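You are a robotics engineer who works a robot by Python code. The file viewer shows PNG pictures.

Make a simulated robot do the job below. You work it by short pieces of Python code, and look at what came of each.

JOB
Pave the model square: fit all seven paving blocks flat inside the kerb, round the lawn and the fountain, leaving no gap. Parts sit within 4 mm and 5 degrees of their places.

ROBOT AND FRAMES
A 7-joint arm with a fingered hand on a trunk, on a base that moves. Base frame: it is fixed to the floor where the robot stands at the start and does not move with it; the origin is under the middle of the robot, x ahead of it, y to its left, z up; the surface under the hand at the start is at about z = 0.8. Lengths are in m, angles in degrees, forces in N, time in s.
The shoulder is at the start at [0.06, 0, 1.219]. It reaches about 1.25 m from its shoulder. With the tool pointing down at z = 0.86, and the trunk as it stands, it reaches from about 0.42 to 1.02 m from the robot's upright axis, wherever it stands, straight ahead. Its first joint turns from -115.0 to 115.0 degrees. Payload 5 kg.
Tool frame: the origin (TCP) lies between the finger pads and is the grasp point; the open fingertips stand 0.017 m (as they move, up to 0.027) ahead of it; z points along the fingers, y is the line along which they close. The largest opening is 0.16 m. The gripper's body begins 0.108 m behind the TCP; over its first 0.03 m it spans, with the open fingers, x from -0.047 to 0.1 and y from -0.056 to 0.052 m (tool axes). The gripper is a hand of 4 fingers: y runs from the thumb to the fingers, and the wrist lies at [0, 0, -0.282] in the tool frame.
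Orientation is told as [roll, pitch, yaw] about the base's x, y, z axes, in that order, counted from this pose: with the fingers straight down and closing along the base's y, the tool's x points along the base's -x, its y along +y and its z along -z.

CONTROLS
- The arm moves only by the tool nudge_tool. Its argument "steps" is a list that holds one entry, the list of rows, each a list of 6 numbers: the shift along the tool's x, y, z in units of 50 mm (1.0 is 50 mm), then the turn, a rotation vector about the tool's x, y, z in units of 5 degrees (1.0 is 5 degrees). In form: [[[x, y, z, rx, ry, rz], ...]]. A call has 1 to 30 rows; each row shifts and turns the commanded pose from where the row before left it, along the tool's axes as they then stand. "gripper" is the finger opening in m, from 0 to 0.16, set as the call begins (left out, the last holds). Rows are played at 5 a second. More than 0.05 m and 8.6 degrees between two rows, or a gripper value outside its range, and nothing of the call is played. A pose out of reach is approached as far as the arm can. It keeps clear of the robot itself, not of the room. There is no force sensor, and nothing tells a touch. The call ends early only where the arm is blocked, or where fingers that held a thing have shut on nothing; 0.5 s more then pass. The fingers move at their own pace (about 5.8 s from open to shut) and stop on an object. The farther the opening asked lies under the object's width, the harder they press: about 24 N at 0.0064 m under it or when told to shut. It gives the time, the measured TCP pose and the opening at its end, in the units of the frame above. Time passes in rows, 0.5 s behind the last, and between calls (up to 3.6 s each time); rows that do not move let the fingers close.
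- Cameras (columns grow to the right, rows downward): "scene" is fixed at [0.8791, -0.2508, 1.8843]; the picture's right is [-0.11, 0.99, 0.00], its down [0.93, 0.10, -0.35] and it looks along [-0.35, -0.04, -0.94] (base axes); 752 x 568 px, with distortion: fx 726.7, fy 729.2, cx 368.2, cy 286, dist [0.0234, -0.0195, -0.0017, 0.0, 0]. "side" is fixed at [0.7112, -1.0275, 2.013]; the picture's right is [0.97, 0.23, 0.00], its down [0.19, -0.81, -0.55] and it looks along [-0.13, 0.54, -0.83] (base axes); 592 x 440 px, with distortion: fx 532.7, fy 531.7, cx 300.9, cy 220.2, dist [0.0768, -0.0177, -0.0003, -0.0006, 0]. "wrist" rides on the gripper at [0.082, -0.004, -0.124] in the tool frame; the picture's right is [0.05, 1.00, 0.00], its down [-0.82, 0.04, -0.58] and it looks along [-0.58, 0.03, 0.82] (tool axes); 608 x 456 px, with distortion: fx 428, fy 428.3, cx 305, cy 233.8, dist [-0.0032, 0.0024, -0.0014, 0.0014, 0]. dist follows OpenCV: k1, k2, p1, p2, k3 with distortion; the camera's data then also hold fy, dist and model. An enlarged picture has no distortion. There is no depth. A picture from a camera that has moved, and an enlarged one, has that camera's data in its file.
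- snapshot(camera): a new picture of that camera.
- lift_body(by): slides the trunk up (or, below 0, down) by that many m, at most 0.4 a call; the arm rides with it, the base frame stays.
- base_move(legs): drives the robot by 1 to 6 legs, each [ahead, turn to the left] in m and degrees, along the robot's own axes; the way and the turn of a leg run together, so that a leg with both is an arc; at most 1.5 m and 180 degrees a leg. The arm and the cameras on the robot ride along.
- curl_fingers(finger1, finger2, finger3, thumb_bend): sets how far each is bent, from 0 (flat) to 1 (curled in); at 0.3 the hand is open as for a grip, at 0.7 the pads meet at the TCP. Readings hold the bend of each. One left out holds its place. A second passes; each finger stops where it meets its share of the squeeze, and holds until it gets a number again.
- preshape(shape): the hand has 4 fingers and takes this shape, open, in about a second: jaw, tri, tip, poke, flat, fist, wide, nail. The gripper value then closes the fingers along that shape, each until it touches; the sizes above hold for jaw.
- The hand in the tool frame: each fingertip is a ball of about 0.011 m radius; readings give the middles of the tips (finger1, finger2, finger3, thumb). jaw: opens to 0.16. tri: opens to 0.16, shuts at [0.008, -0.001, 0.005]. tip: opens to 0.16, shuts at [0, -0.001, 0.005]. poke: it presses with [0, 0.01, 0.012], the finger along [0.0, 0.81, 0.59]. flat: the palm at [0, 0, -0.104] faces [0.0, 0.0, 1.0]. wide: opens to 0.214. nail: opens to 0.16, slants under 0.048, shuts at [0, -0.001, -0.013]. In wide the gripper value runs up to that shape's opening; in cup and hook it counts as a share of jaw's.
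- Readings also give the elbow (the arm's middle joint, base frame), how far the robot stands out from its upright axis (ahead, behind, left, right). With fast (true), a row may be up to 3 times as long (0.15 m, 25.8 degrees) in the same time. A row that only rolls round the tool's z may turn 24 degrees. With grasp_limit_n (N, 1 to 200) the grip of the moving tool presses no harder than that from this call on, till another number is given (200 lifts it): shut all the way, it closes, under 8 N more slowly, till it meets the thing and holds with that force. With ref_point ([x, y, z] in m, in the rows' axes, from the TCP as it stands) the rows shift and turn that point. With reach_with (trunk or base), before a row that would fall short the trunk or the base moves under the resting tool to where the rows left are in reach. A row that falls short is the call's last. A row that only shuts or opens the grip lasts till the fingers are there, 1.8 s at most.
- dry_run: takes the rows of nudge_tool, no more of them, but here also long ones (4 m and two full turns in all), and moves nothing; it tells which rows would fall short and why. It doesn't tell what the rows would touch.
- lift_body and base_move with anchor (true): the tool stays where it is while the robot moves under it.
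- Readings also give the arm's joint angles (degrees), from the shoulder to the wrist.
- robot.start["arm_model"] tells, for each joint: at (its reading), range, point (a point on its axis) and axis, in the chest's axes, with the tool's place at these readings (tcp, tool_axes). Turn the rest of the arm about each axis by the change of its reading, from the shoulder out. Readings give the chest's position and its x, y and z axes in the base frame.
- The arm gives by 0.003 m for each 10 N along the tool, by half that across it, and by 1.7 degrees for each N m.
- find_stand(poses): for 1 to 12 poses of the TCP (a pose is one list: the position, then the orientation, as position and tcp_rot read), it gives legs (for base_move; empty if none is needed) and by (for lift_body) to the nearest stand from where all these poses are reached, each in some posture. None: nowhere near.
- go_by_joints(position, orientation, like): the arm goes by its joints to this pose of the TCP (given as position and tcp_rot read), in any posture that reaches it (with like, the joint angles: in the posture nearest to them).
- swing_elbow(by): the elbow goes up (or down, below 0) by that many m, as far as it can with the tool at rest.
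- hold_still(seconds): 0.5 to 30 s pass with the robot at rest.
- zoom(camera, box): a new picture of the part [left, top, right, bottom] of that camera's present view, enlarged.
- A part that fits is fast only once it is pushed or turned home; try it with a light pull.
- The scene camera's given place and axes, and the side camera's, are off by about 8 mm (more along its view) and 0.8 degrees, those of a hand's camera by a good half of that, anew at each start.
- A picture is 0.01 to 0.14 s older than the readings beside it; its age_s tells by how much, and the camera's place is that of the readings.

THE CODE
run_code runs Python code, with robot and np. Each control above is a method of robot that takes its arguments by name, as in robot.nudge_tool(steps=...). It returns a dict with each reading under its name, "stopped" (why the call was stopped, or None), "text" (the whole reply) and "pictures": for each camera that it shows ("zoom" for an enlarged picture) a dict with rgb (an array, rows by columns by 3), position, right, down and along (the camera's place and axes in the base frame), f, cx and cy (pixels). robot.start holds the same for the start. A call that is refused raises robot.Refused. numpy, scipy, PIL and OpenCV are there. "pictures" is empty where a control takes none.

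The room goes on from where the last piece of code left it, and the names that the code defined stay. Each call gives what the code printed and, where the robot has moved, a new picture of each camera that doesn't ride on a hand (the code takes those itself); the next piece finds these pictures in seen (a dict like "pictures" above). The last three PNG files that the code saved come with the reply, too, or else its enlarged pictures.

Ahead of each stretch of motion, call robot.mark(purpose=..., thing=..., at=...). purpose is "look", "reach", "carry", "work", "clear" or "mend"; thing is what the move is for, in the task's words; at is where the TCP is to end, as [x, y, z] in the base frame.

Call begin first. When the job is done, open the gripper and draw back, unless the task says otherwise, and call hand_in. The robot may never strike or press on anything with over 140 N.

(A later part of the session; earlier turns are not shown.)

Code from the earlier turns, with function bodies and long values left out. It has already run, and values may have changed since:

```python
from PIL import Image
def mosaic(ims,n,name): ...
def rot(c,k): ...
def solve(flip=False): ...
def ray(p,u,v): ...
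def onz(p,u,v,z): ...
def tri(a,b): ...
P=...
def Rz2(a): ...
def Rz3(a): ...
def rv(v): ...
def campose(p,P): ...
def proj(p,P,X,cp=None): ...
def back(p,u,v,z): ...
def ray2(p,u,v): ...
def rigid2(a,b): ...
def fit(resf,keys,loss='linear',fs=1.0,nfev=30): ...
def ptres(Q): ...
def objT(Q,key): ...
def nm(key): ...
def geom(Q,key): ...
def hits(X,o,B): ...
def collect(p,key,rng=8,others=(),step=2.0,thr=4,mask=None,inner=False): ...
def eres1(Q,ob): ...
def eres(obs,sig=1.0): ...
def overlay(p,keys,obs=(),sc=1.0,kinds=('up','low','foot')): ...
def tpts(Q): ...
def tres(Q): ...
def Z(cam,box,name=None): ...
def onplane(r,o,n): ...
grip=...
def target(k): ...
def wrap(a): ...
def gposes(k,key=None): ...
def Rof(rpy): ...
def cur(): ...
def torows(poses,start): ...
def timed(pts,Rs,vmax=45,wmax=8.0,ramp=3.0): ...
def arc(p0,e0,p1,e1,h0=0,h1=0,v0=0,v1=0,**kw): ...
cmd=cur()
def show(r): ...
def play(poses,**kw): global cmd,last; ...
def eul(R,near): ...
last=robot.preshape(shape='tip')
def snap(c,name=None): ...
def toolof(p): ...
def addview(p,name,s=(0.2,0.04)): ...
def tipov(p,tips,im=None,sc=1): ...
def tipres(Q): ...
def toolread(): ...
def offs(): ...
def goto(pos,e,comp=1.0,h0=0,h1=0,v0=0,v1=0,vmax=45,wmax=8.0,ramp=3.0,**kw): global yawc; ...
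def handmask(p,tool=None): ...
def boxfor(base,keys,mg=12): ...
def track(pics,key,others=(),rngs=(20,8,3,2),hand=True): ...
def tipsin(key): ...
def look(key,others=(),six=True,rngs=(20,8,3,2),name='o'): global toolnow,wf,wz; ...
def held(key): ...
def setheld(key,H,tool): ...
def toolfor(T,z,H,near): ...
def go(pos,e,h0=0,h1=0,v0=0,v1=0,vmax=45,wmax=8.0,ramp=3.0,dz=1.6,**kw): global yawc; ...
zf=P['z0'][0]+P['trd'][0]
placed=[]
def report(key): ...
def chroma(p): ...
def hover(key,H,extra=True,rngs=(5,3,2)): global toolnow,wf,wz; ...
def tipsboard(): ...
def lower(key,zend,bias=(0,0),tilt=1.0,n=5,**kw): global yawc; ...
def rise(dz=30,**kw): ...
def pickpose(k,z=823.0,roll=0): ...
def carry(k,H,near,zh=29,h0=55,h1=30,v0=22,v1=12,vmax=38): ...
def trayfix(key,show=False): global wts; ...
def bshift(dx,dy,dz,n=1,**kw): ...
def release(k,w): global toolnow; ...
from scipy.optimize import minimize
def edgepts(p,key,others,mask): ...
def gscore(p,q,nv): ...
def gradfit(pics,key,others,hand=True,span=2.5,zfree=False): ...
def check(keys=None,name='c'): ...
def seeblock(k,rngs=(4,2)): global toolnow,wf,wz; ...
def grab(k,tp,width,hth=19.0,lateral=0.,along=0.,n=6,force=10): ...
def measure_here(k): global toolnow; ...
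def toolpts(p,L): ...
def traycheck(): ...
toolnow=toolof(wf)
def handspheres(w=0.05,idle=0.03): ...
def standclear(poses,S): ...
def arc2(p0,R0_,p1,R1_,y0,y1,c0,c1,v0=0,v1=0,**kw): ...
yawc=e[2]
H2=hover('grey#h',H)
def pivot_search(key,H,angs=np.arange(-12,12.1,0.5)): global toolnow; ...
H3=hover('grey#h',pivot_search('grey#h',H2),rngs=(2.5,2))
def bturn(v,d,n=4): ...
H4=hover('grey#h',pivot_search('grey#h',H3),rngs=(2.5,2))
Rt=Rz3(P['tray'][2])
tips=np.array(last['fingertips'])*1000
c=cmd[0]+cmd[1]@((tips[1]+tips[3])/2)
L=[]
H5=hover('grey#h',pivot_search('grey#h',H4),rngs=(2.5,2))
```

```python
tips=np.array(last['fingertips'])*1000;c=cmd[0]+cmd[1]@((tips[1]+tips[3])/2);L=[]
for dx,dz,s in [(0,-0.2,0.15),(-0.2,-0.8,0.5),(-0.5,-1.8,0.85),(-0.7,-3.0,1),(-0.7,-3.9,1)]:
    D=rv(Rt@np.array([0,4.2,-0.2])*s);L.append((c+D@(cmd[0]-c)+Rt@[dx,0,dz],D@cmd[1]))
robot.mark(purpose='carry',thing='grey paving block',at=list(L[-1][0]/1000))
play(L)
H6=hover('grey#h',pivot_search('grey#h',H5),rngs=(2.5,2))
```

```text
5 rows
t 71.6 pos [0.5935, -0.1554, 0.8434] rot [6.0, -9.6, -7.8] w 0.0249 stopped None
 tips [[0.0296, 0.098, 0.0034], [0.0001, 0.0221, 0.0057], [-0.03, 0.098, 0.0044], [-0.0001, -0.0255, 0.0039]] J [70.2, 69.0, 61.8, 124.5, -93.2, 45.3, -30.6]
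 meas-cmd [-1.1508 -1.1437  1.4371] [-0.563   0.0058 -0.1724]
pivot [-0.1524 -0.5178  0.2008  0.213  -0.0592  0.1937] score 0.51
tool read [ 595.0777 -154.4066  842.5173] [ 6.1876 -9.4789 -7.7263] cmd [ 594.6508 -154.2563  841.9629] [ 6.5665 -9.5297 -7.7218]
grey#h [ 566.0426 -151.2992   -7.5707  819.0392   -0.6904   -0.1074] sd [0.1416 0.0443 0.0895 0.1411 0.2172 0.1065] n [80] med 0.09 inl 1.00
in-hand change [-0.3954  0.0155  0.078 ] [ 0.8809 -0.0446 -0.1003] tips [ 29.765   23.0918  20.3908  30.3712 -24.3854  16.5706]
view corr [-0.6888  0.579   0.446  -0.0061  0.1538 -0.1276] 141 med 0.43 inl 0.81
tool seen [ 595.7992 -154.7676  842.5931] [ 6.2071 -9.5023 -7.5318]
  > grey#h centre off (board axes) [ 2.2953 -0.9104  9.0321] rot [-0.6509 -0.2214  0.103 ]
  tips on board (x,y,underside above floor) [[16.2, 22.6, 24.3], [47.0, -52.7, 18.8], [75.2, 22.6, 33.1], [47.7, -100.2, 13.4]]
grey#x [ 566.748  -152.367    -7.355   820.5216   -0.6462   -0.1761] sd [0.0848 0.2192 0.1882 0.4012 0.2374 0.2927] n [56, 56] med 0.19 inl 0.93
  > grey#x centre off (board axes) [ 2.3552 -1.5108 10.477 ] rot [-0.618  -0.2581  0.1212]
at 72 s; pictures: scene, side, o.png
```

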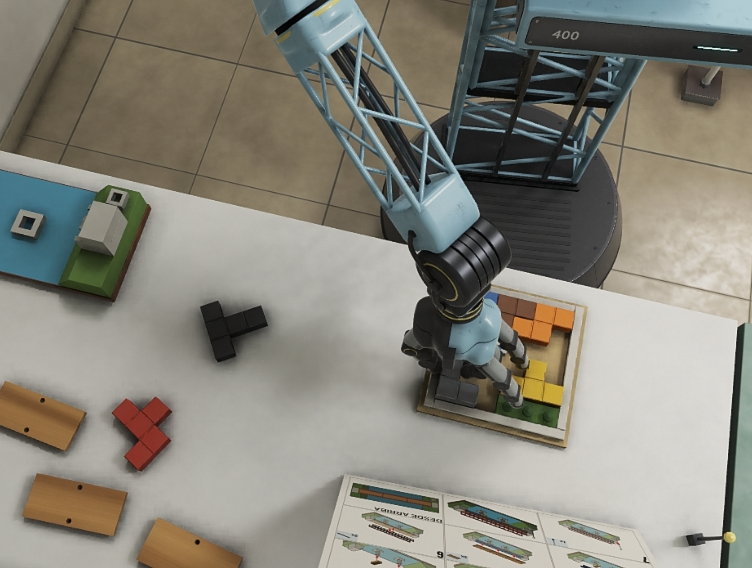

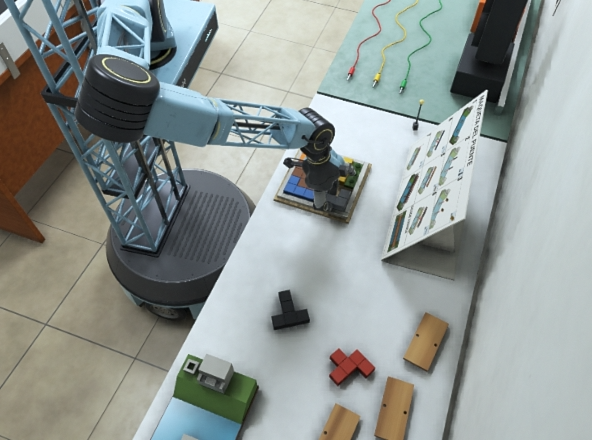

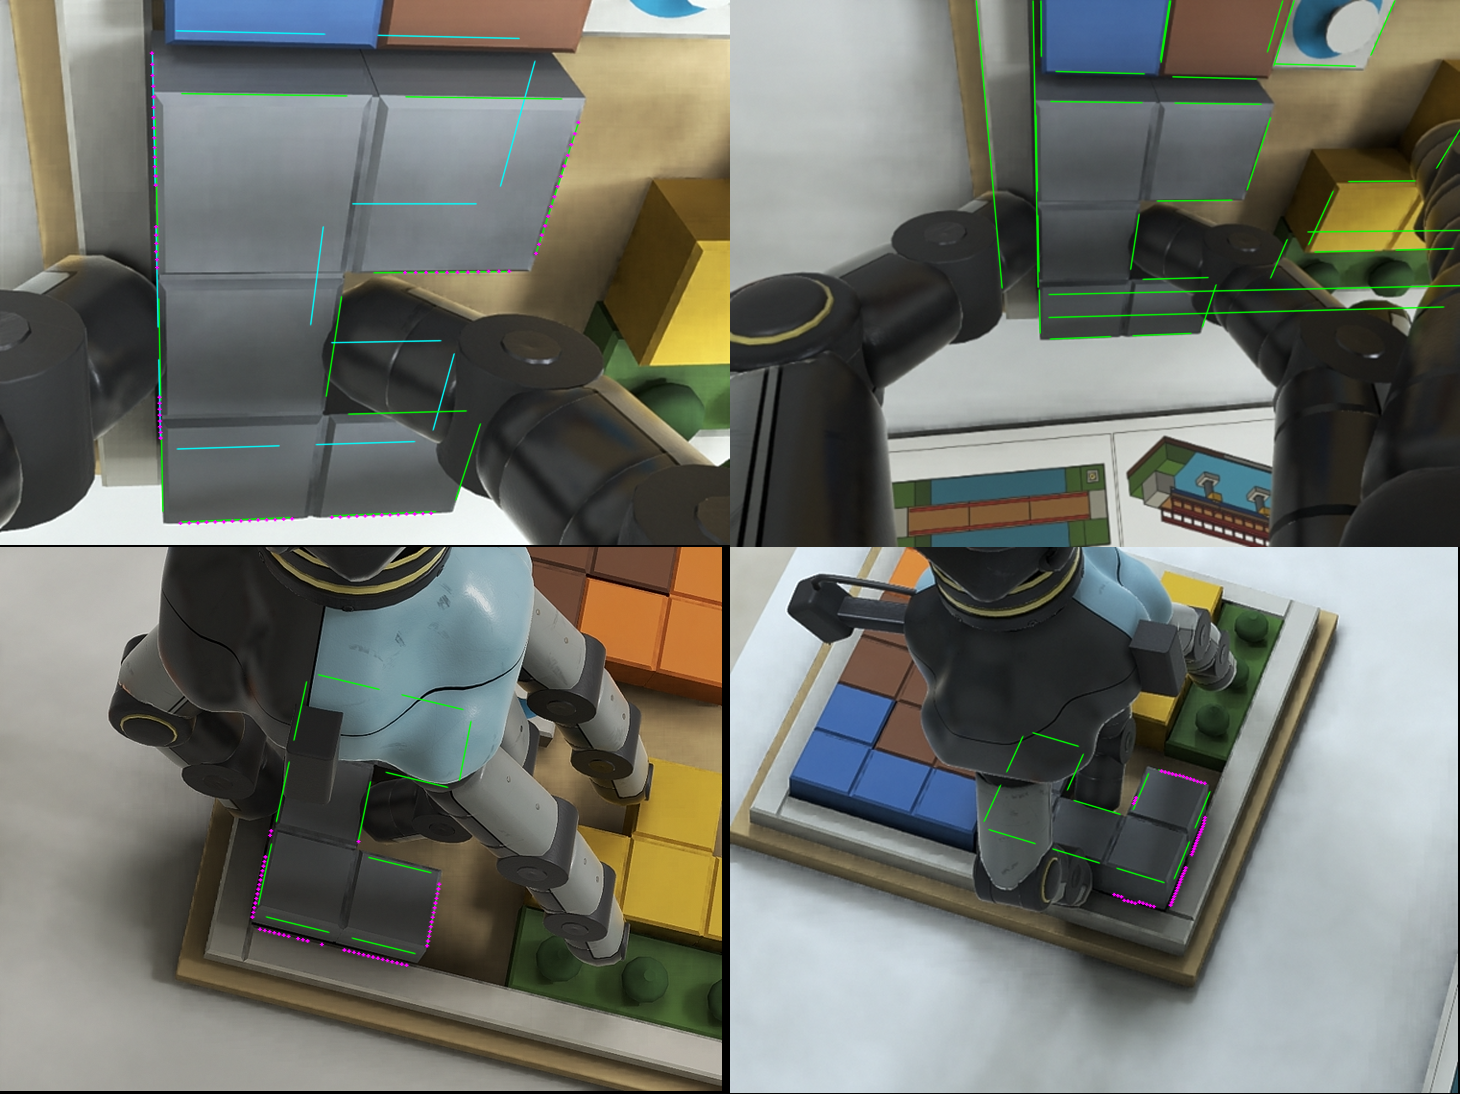

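```python
bshift(-2.2,1.1,-0.6,n=2)
H7=hover('grey#h',pivot_search('grey#h',H6),rngs=(2.5,2))
```

```text
2 rows
t 72.4 pos [0.5928, -0.1545, 0.8434] rot [6.0, -9.7, -7.7] w 0.0252 stopped None
 tips [[0.0296, 0.098, 0.0034], [0.0001, 0.0221, 0.0057], [-0.03, 0.098, 0.0044], [-0.0001, -0.0255, 0.0039]] J [70.2, 69.0, 61.8, 124.7, -93.4, 45.3, -30.5]
 meas-cmd [ 0.1874 -1.6206  2.0371] [-0.5763 -0.0938 -0.0729]
pivot [ 0.2315 -0.6781  0.0746  0.5654 -0.208  -0.416 ] score 0.51
tool read [ 594.5738 -155.2732  842.5072] [ 6.2161 -9.6371 -7.6087] cmd [ 592.6126 -152.8794  841.3629] [ 6.5665 -9.5297 -7.7218]
grey#h [ 565.6856 -152.1304   -7.573   818.8666   -0.9152   -0.3033] sd [0.1481 0.0503 0.099  0.1525 0.2204 0.1102] n [78] med 0.12 inl 1.00
in-hand change [-0.6802  0.0979  0.64  ] [ 0.9195 -0.3055 -0.0064] tips [ 29.6643  22.969   20.529   30.3684 -24.4914  16.5212]
view corr [ 1.0873  0.257  -0.0728  0.3386 -0.0543 -0.2636] 139 med 0.36 inl 0.73
tool seen [ 594.097  -154.3159  842.2416] [ 5.9658 -9.3293 -7.39  ]
  > grey#h centre off (board axes) [ 0.5575 -0.7401  8.5366] rot [-1.1139 -0.1142  0.0838]
  tips on board (x,y,underside above floor) [[14.3, 22.8, 23.6], [45.2, -52.4, 18.3], [73.3, 22.9, 32.3], [46.0, -100.0, 13.2]]
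grey#x [ 563.4854 -151.5484   -7.4417  819.4756   -1.0738   -0.0778] sd [0.0888 0.2192 0.1767 0.4481 0.25   0.2752] n [66, 63] med 0.12 inl 0.84
  > grey#x centre off (board axes) [-0.9677 -1.1701  9.318 ] rot [-1.0547 -0.2165  0.0345]
at 72 s; pictures: scene, side, o.png
```

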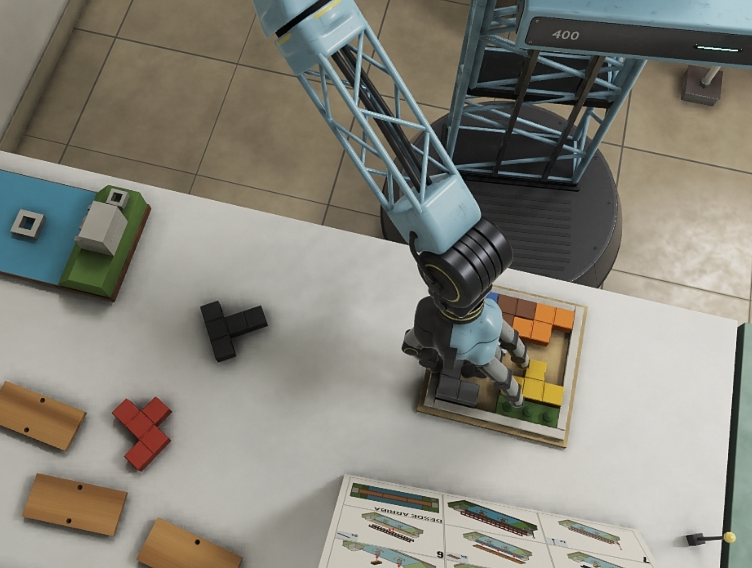

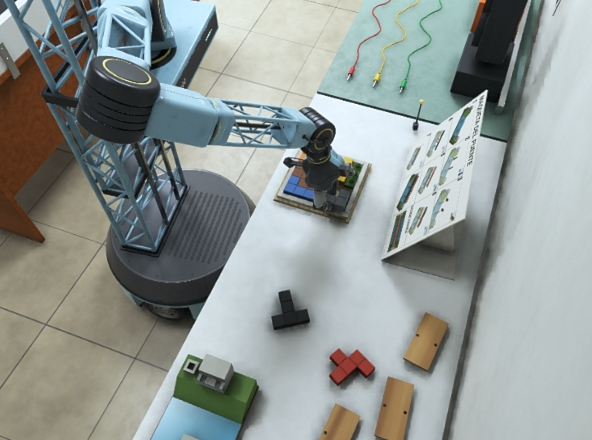

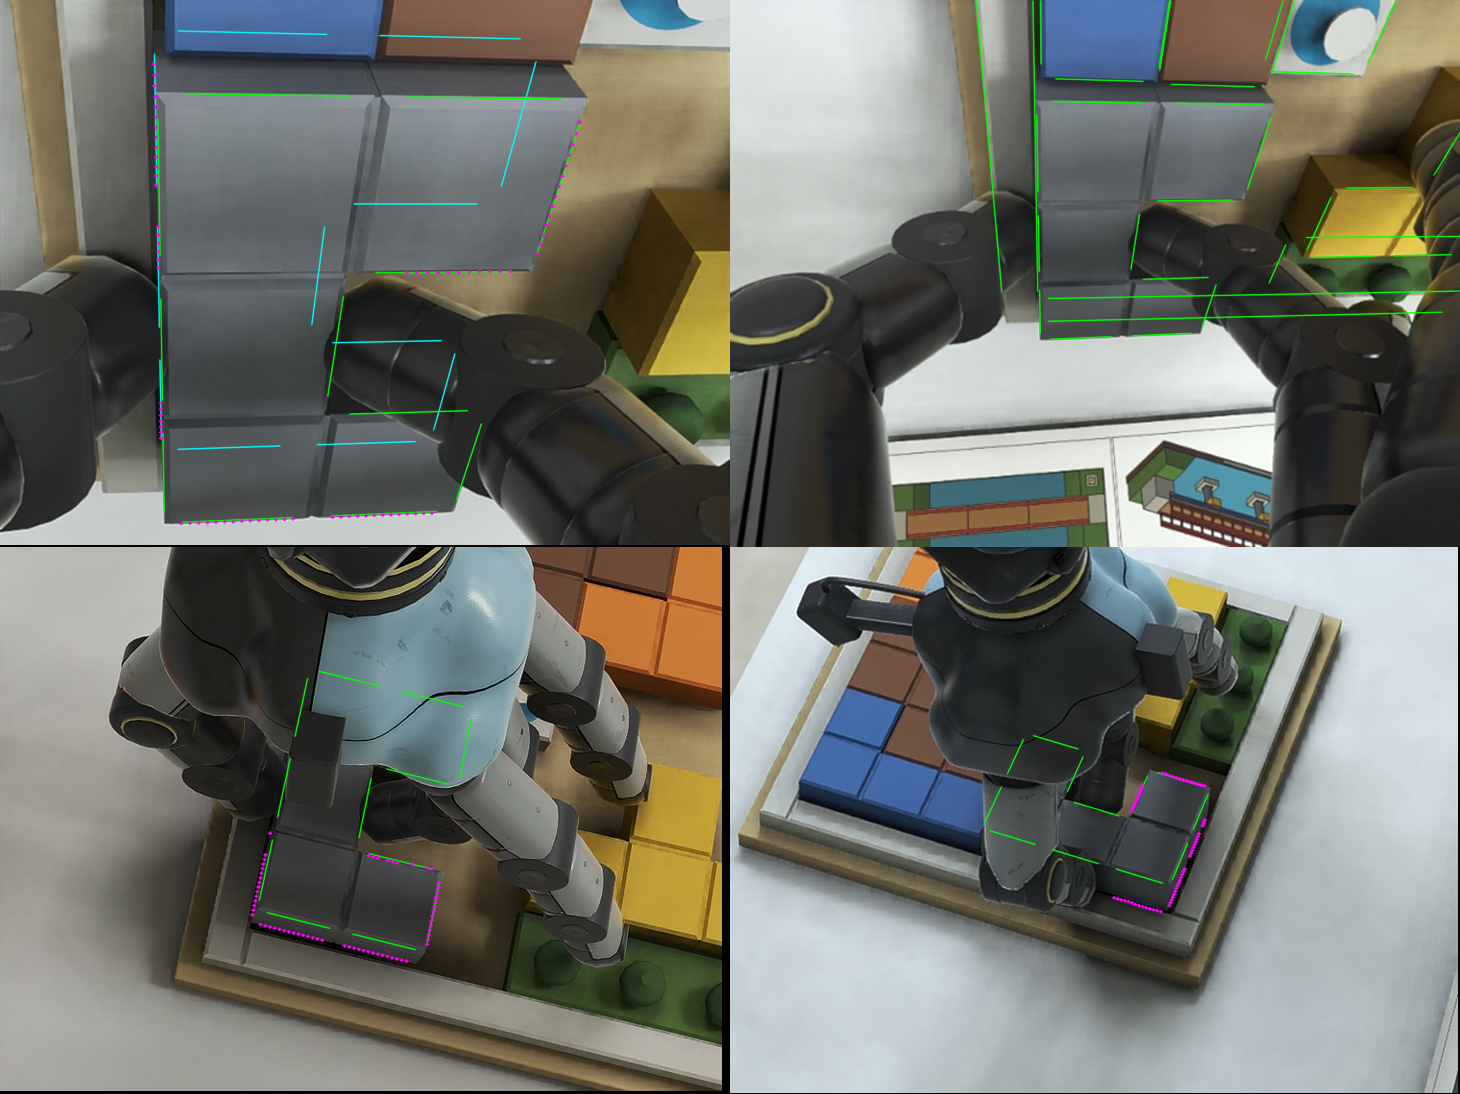

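```python
release('grey',0.042)
```

```text
1 rows
t 74.0 pos [0.5924, -0.1543, 0.8431] rot [6.4, -9.6, -7.8] w 0.0427 stopped None
 tips [[0.0303, 0.1243, -0.0139], [-0.0004, 0.0314, 0.0063], [-0.0296, 0.1151, -0.0061], [-0.0001, -0.0345, 0.004]] J [70.3, 69.2, 61.8, 124.6, -93.2, 45.1, -30.7]
 meas-cmd [-0.2126 -1.4206  1.7371] [-0.1722 -0.0475 -0.1059]
[0.02, 0.6, 0.09, 0.59]
at 74 s; pictures: scene, side, o.png
```

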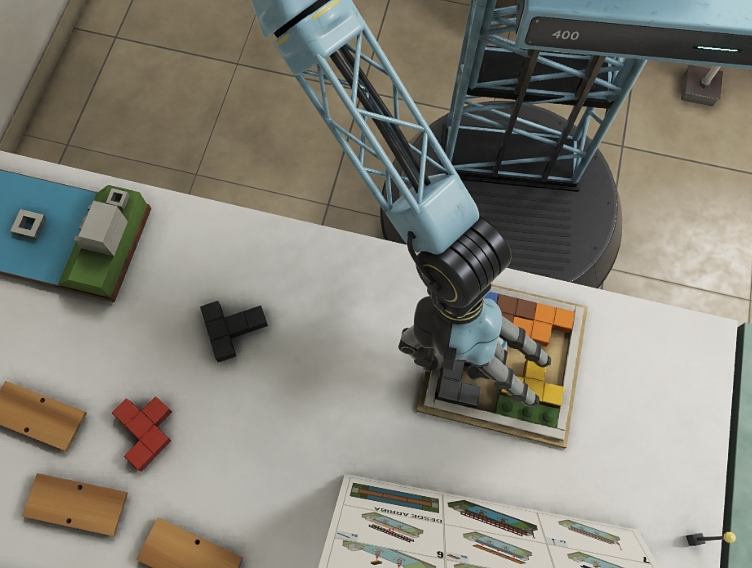

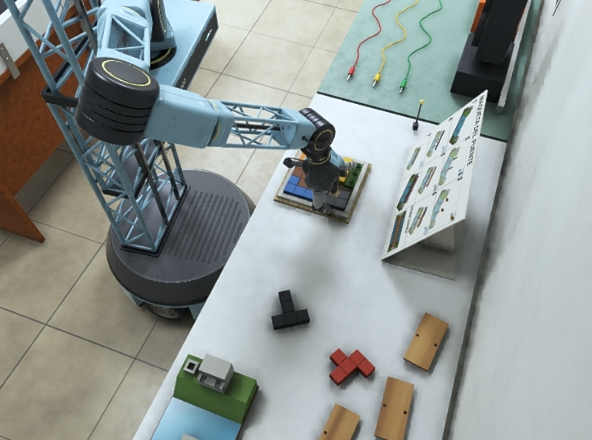

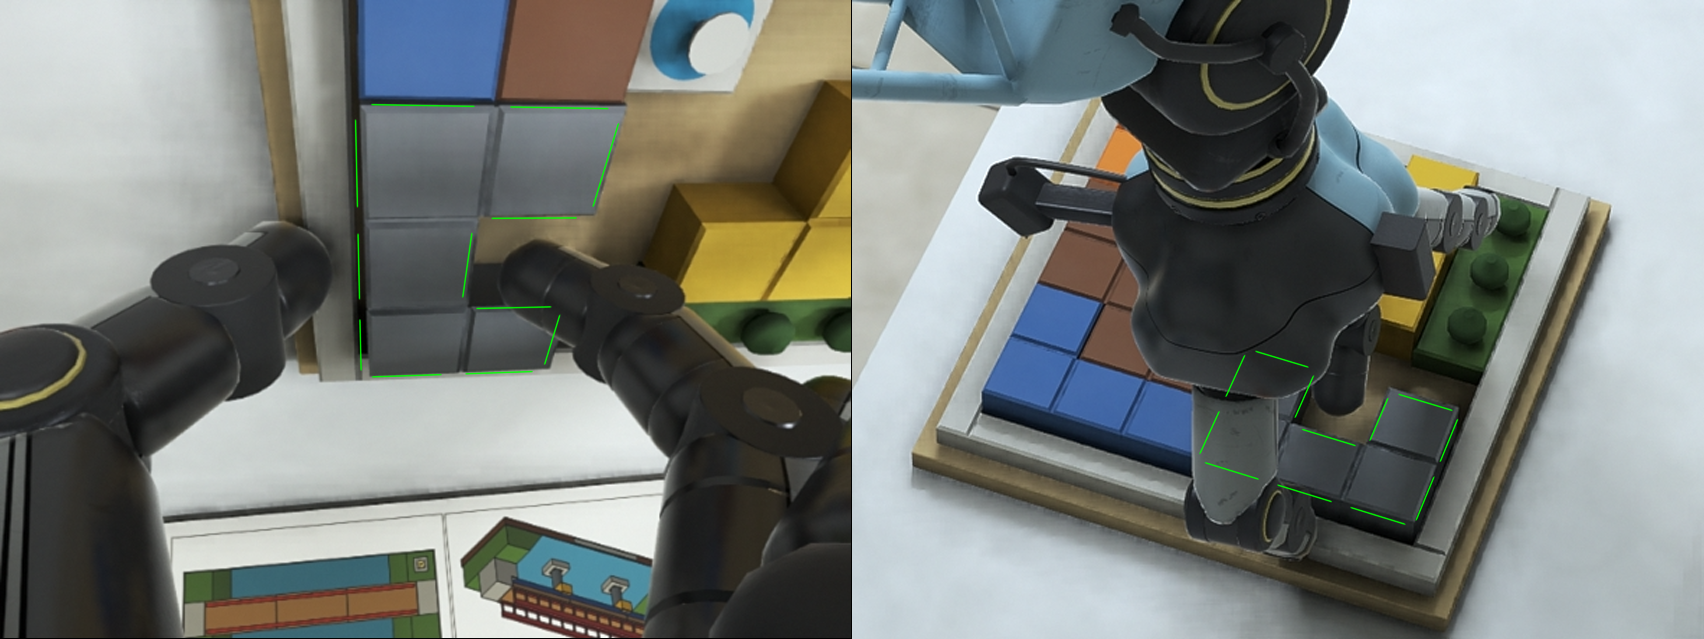

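```python
wf=snap('wrist');toolnow=toolof(wf);wz=Z('wrist',[200,0,560,290])
pics=[Z('scene',[410,330,536,425]),Z('side',[285,160,382,233])]
P['grey@t']=target('grey');print(gradfit(pics,'grey@t',placed+['tray'],span=3));report('grey@t')
P['grey#w']=np.r_[P['grey@t'],zf,0,0];print(gradfit([wz],'grey#w',placed+['tray'],span=3));report('grey#w')
for k in('blue','brown'):
    P[k+'#w']=np.r_[P[k+'@t'],zf,0,0];print(gradfit([wz],k+'#w',['tray','grey#w'],span=3));report(k+'#w')
tp=tipsin('grey#w');print(tp);tipsboard()
Image.fromarray(overlay(wz,[],(),1.5)).save('o.png')
```

```text
(np.float64(0.5260216495110072), [147, 166])
  > grey@t centre off (board axes) [-0.5984  1.2027  0.    ] rot [0.     0.     1.4527]
(np.float64(0.5342069869173306), [296])
  > grey#w centre off (board axes) [-0.6478  1.5226  0.    ] rot [0.     0.     0.8904]
(np.float64(0.6775679318596887), [43])
  > blue#w centre off (board axes) [0.8707 2.0764 0.    ] rot [0.     0.     0.1293]
(np.float64(0.5575082840990014), [50])
  > brown#w centre off (board axes) [ 0.5982 -0.3504  0.    ] rot [0.     0.     0.1949]
[[ 30.5494  30.9932  28.5667]
 [ 29.7703 -34.7364  23.3516]]
  tips on board (x,y,underside above floor) [[9.7, 47.6, 43.2], [44.6, -42.6, 18.1], [70.2, 39.1, 44.5], [44.9, -108.3, 10.8]]
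at 74 s; pictures: o.png
```

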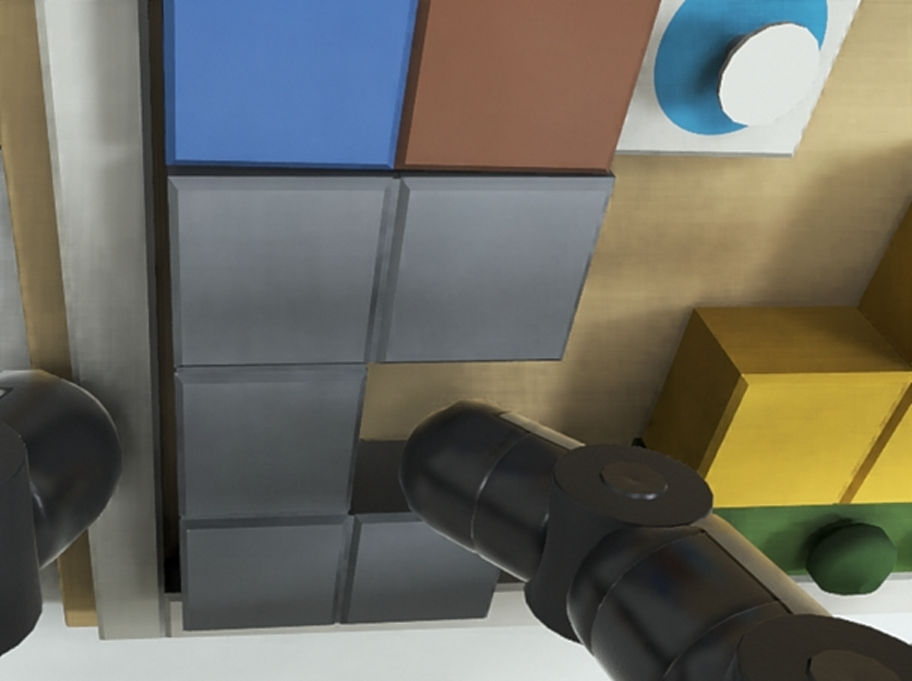

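```python
L=[(cmd[0]+Rt@[dx,dy,dz],cmd[1]) for dx,dy,dz in [(0,-2,0),(0,-5.5,-2),(0.2,-9,-6),(0.3,-12,-9),(0.4,-14.5,-9.7),(0.6,-16.3,-9.7),(0.8,-17.5,-9.7)]]
robot.mark(purpose='work',thing='grey paving block',at=list(L[-1][0]/1000))
play(L,gripper=0.058)
wf=snap('wrist');toolnow=toolof(wf);wz=Z('wrist',[200,0,560,290])
pics=[Z('scene',[410,330,536,425]),Z('side',[285,160,382,233])]
P['grey@t']=target('grey');print(gradfit(pics,'grey@t',placed+['tray'],span=3));report('grey@t')
P['grey#w']=np.r_[P['grey@t'],zf,0,0];print(gradfit([wz],'grey#w',placed+['tray'],span=3));report('grey#w')
print(tipsin('grey#w'));tipsboard()
Image.fromarray(overlay(wz,[],(),1.5)).save('o.png')
```

```text
7 rows
t 75.5 pos [0.5907, -0.1685, 0.8309] rot [6.4, -9.6, -7.8] w 0.0582 stopped None
 tips [[0.0303, 0.1243, -0.0139], [0.0005, 0.0395, 0.0053], [-0.0304, 0.1253, -0.0148], [0.0007, -0.0407, 0.0043]] J [71.2, 69.6, 60.5, 123.7, -93.4, 44.1, -32.6]
 meas-cmd [-0.4288  1.8347 -0.7629] [-0.1722 -0.0475 -0.1059]
(np.float64(0.5010314068953526), [148, 135])
  > grey@t centre off (board axes) [-0.4578  1.4692  0.    ] rot [0.     0.     0.9386]
(np.float64(0.4839443124492503), [259])
  > grey#w centre off (board axes) [0.7425 0.2428 0.    ] rot [0.    0.    0.881]
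[[ 28.8879  24.0212  21.2726]
 [ 28.4831 -55.7683  13.1144]]
  tips on board (x,y,underside above floor) [[10.6, 31.3, 34.3], [44.5, -50.8, 10.8], [70.3, 32.0, 45.3], [45.3, -130.6, 0.5]]
at 76 s; pictures: scene, side, o.png
```

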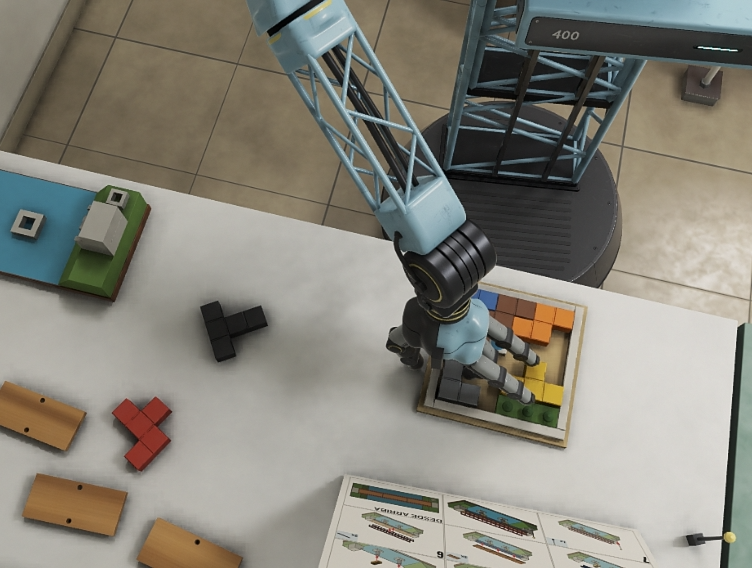

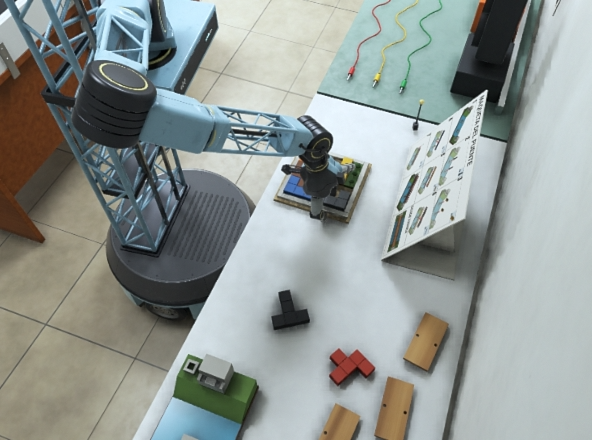

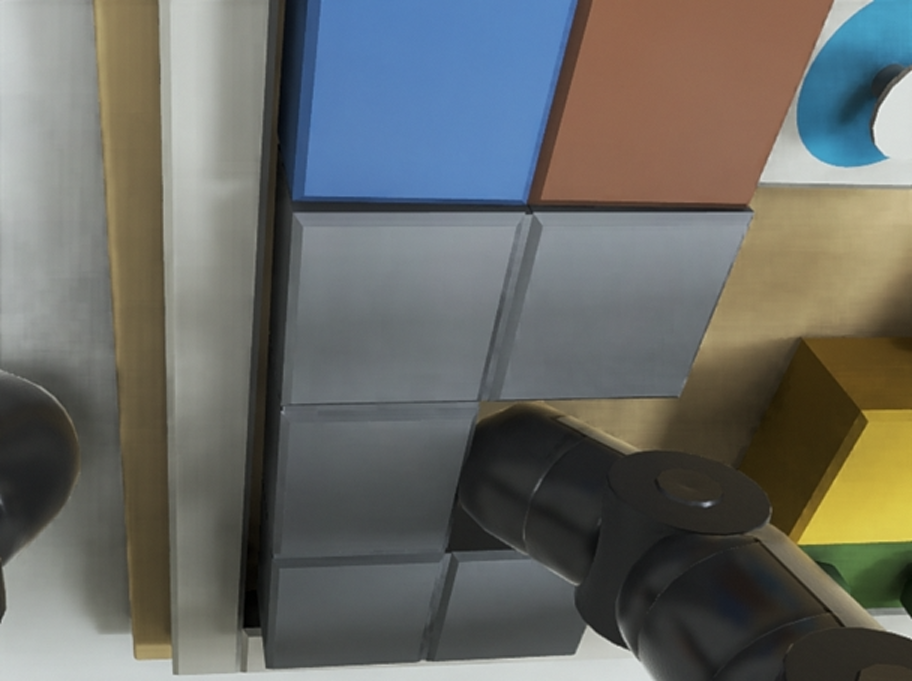

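```python
bshift(0.6,-3.2,-0.5,n=2)
wf=snap('wrist');toolnow=toolof(wf);wz=Z('wrist',[200,0,560,290])
pics=[Z('scene',[410,330,536,425]),Z('side',[285,160,382,233])]
P['grey@t']=target('grey');print(gradfit(pics,'grey@t',placed+['tray'],span=3));report('grey@t')
P['grey#w']=np.r_[P['grey@t'],zf,0,0];print(gradfit([wz],'grey#w',placed+['tray'],span=3));report('grey#w')
print(tipsin('grey#w'));tipsboard()
Image.fromarray(overlay(wz,[],(),1.5)).save('o.png')
```

```text
2 rows
t 76.4 pos [0.5906, -0.172, 0.8326] rot [6.4, -9.6, -7.8] w 0.0586 stopped None
 tips [[0.0303, 0.1243, -0.0139], [0.0003, 0.0412, 0.0069], [-0.0304, 0.1253, -0.0148], [0.0007, -0.0407, 0.0043]] J [71.4, 69.6, 60.4, 123.6, -93.2, 43.9, -33.1]
 meas-cmd [-0.7074  1.5856  1.4371] [-0.1722 -0.0475 -0.1059]
(np.float64(0.49914319794658135), [146, 131])
  > grey@t centre off (board axes) [ 0.0542 -1.5823  0.    ] rot [0.     0.     0.4993]
(np.float64(0.4764449252793145), [260])
  > grey#w centre off (board axes) [ 0.3274 -1.4545  0.    ] rot [ 0.      0.     -0.2461]
[[ 29.0168  24.4284  19.2395]
 [ 29.5805 -57.2299  12.4481]]
  tips on board (x,y,underside above floor) [[10.3, 28.3, 33.6], [44.4, -52.1, 8.7], [70.0, 28.8, 44.6], [44.6, -133.8, -0.2]]
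at 76 s; pictures: scene, side, o.png
```

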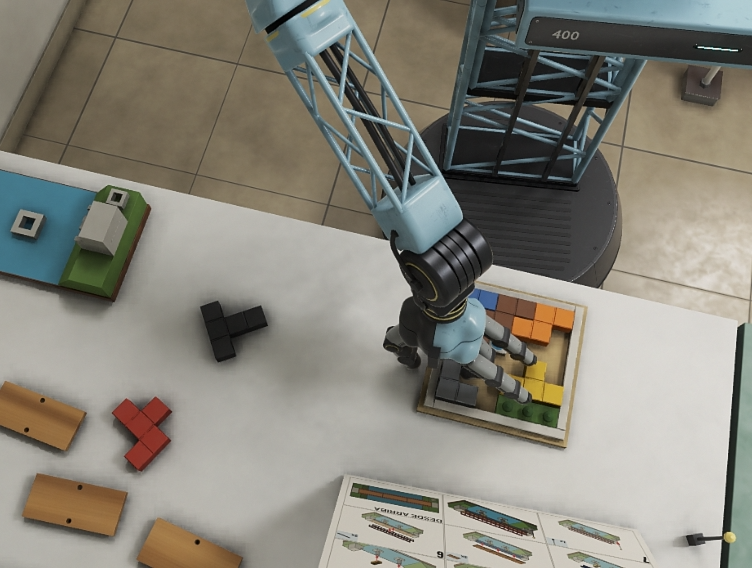

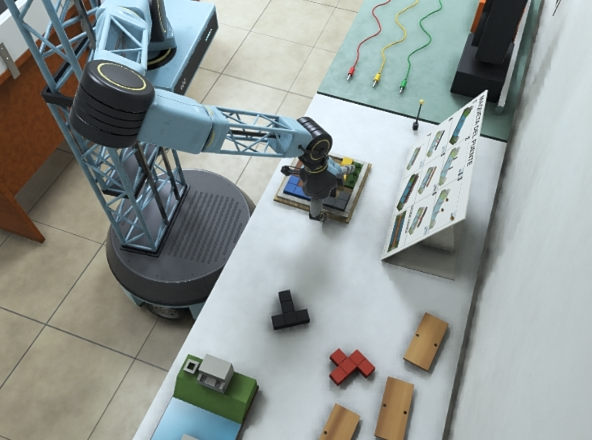

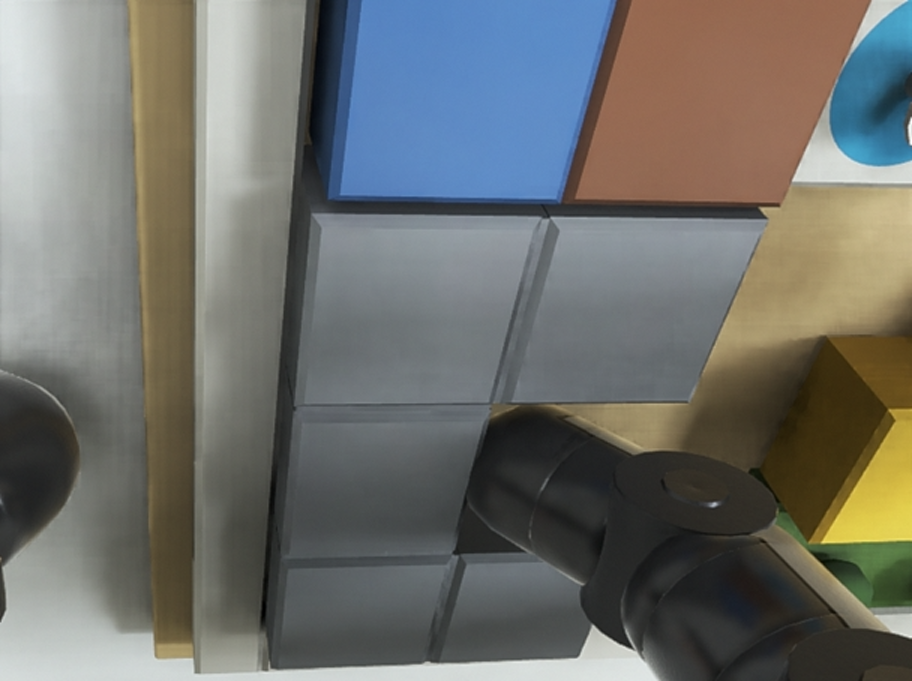

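```python
grip['black']=((2,4),3,180)
L=[(cmd[0]+[0,0,40],cmd[1])]
for k in ('red','black'):
    a,b=gposes(k);print(k,a,b)
    L+=[(np.r_[a[:2],825],Rof([1.3,0,a[2]])),(np.r_[(a[:2]+b[:2])/2,890],Rof([1.3,0,(a[2]+b[2])/2])),(np.r_[b[:2],860],Rof([2.6,0,b[2]])),(np.r_[b[:2],845],Rof([2.6,0,b[2]]))]
print(robot.dry_run(steps=[torows(L,cmd)])['text'])
```

```text
red [ 726.3109 -598.7126  -34.7969] [602.1806 -94.856   82.5238]
black [ 556.5421 -487.8662   26.5553] [550.4475 -27.4941 172.5238]
would fall short: row 8, 9 (row 8: joint 7 at its end (1 is at the shoulder); short by 0.119 m and 38.0 degrees; another posture of the arm reaches the last pose; with reach_with the robot looks for a place from which the rows are in reach)
fingertips at the last pose, as now bent (base frame): [[0.564, -0.154, 0.864], [0.545, -0.069, 0.839], [0.504, -0.147, 0.865], [0.556, 0.012, 0.838]]
at 76 s; pictures: scene, side
```

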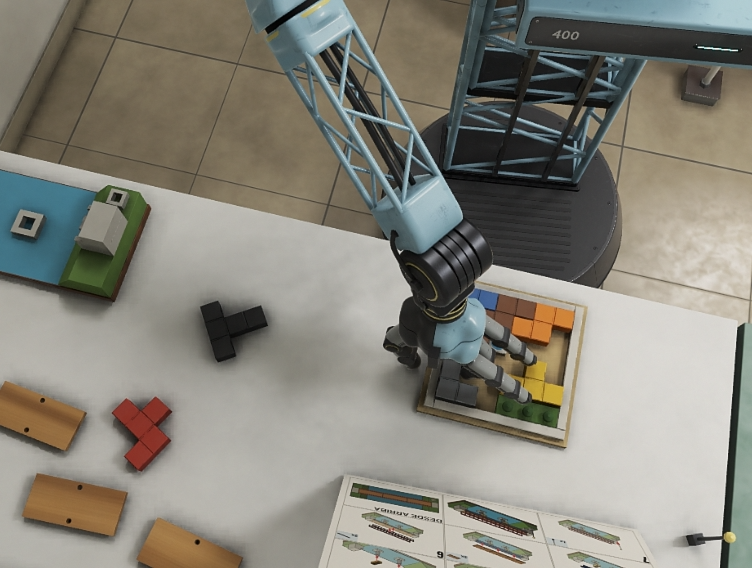

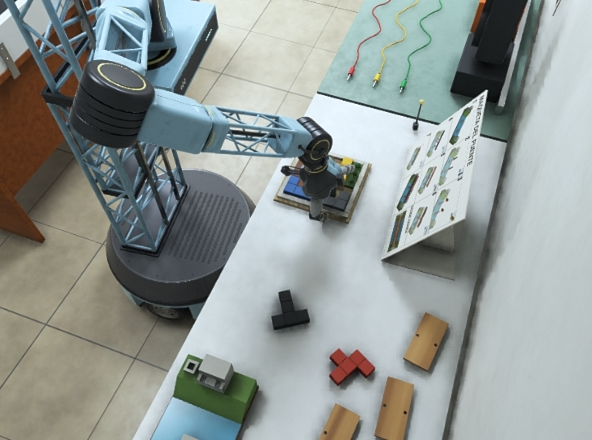

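```python
pos,e=pickpose('red',823.8,roll=1.3)
p0=cmd[0]+Rt@[0,2,2]
poses=[(p0,cmd[1])]+arc2(p0,cmd[1],pos,Rof(e),yawc,e[2],np.array([0,0,45]),np.array([-20,0,55]),v0=26,v1=28,vmax=42)
cl=standclear(poses,handspheres(0.108));print(cl)
d=robot.dry_run(steps=[torows(poses,cmd)])['text'];assert d.startswith('every') and cl.min()>=20,d
robot.mark(purpose='reach',thing='red paving block',at=list(pos/1000))
play(poses,gripper=0.108);yawc=e[2];placed.append('grey@t')
tp=seeblock('red');print(P['red']);check();traycheck()
```

```text
[140. 142. 151. 148. 136. 121. 106.  90.  73.  64.  77. 105. 126. 154. 171. 171. 171.]
17 rows
t 80.2 pos [0.7265, -0.5993, 0.8272] rot [1.3, 0.0, -35.0] w 0.104 stopped None
 tips [[0.0303, 0.1243, -0.0139], [0.0004, 0.0638, 0.006], [-0.0304, 0.1253, -0.0148], [0.0005, -0.0658, 0.0032]] J [63.9, 84.8, 60.6, 51.7, -65.3, 70.4, -73.1]
 meas-cmd [-0.6667 -1.8188  3.366 ] [-0.      0.     -0.2031]
tool [ 726.647 -599.171  827.402] [  1.4752  -0.1162 -35.0165]
(np.float64(0.5838260299335459), [356])
red#h [ 709.2411 -624.5595   55.185   799.7807   -0.0256    0.1147] sd [0.0601 0.0443 0.0458 0.105  0.15   0.1168] n [156] med 0.08 inl 1.00
tips in block [[ 94.6806   0.4034  23.4074]
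 [-34.9464   0.9574  22.6733]] com [36.  0.]
[ 709.1743 -623.3719   55.2031]
score 0.70 [324, 324]  > brown@t centre off (board axes) [-0.8428 -0.1467  0.    ] rot [ 0.      0.     -0.1449]
score 0.70 [261, 261]  > blue@t centre off (board axes) [-0.8351  0.8181  0.    ] rot [ 0.      0.     -0.2626]
score 0.68 [288, 281]  > orange@t centre off (board axes) [-0.3383 -1.1018  0.    ] rot [ 0.      0.     -0.0304]
score 0.68 [278, 279]  > yellow@t centre off (board axes) [-0.0253  0.5312  0.    ] rot [0.     0.     0.7468]
score 0.66 [333, 329]  > grey@t centre off (board axes) [-0.2316 -1.1268  0.    ] rot [ 0.      0.     -0.0454]
tray moved [-0.0388  0.1231  0.0002] 474
at 80 s; pictures: scene, side, o.png, c.png
```

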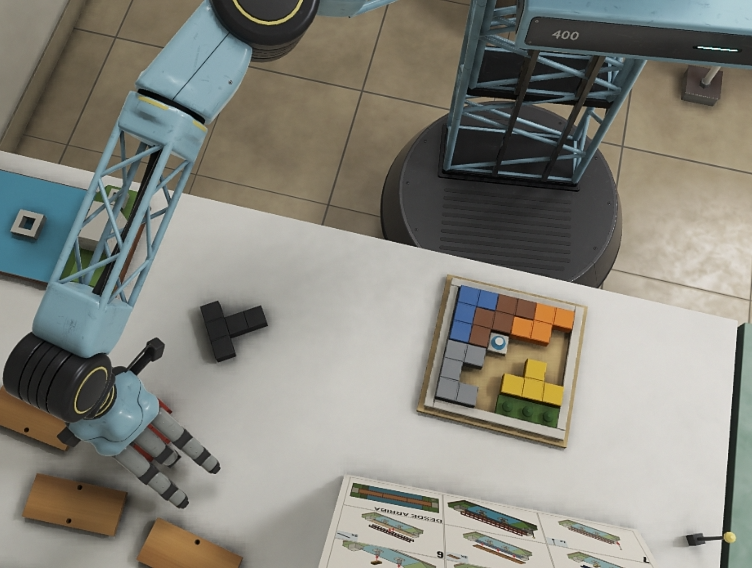

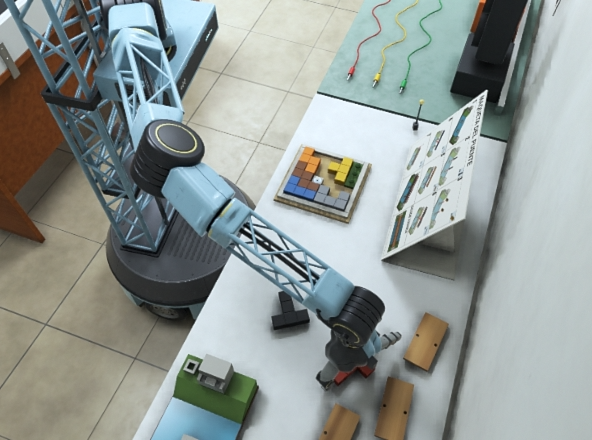

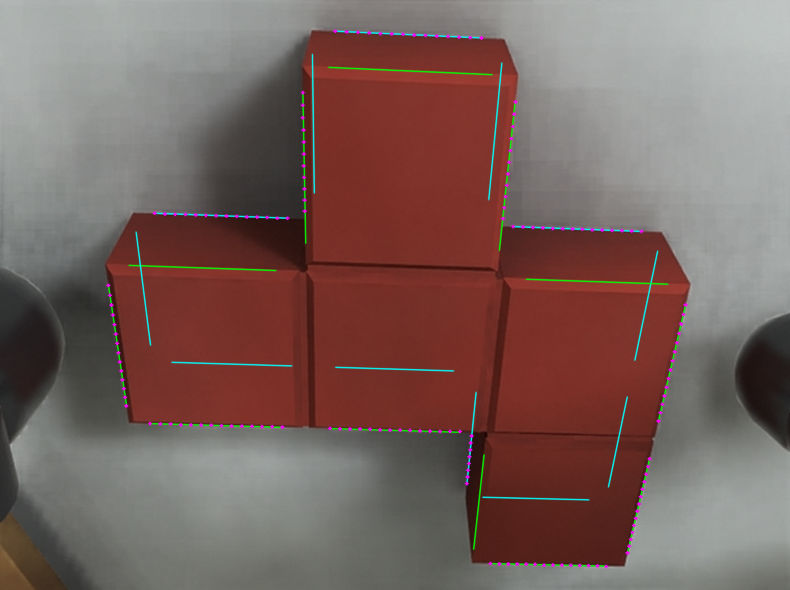

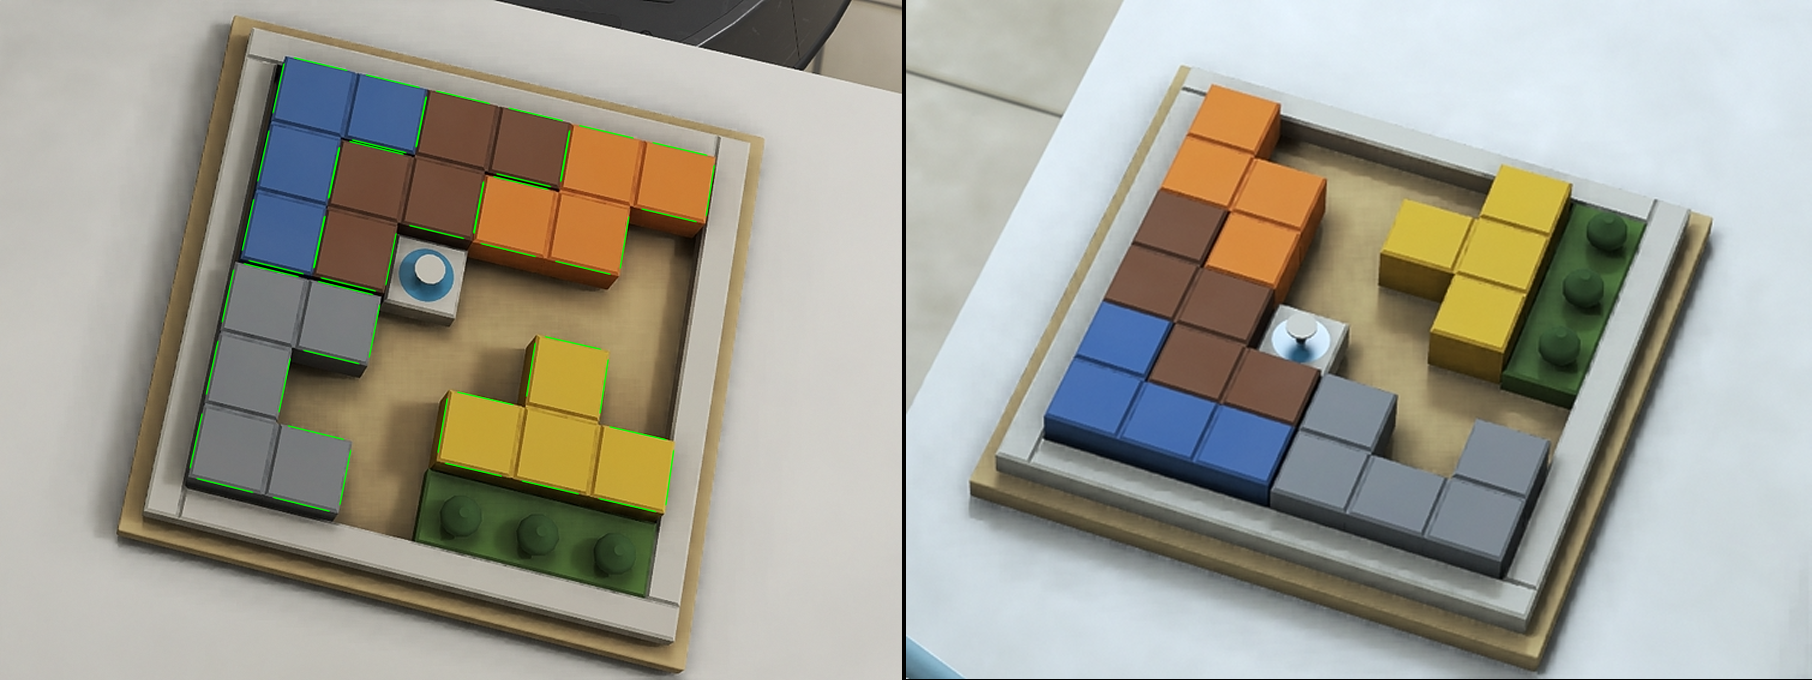

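```python
H=grab('red',tp,0.079,hth=20.0,along=0.6,n=6)
```

```text
settle [ 0.3423  0.4926 -3.4074]
6 rows
t 81.8 pos [0.7268, -0.5965, 0.8233] rot [1.4, -0.3, -35.0] w 0.0825 stopped None
 tips [[0.029, 0.1079, -0.0023], [-0.0004, 0.0492, 0.0057], [-0.0302, 0.1074, -0.0027], [-0.0004, -0.0584, 0.0042]] J [64.0, 84.9, 60.4, 51.9, -65.4, 70.0, -73.0]
 meas-cmd [-0.709   0.4886  2.8733] [-0.0896 -0.3033 -0.2028]
[0.16, 0.51, 0.16, 0.48]
tool [ 726.947  -598.4878  822.9636] [  1.5957  -0.2864 -34.9528]
(np.float64(0.5753585801841032), [327])
red#h [ 708.2759 -626.7024   55.2132  799.6516    0.0069    0.124 ] sd [0.0793 0.056  0.0483 0.1319 0.1568 0.1261] n [131] med 0.10 inl 1.00
tips in block [[ 83.141    0.2335  19.0804]
 [-24.4568   0.5348  17.4607]] com [36.  0.]
at 82 s; pictures: scene, side, o.png
```

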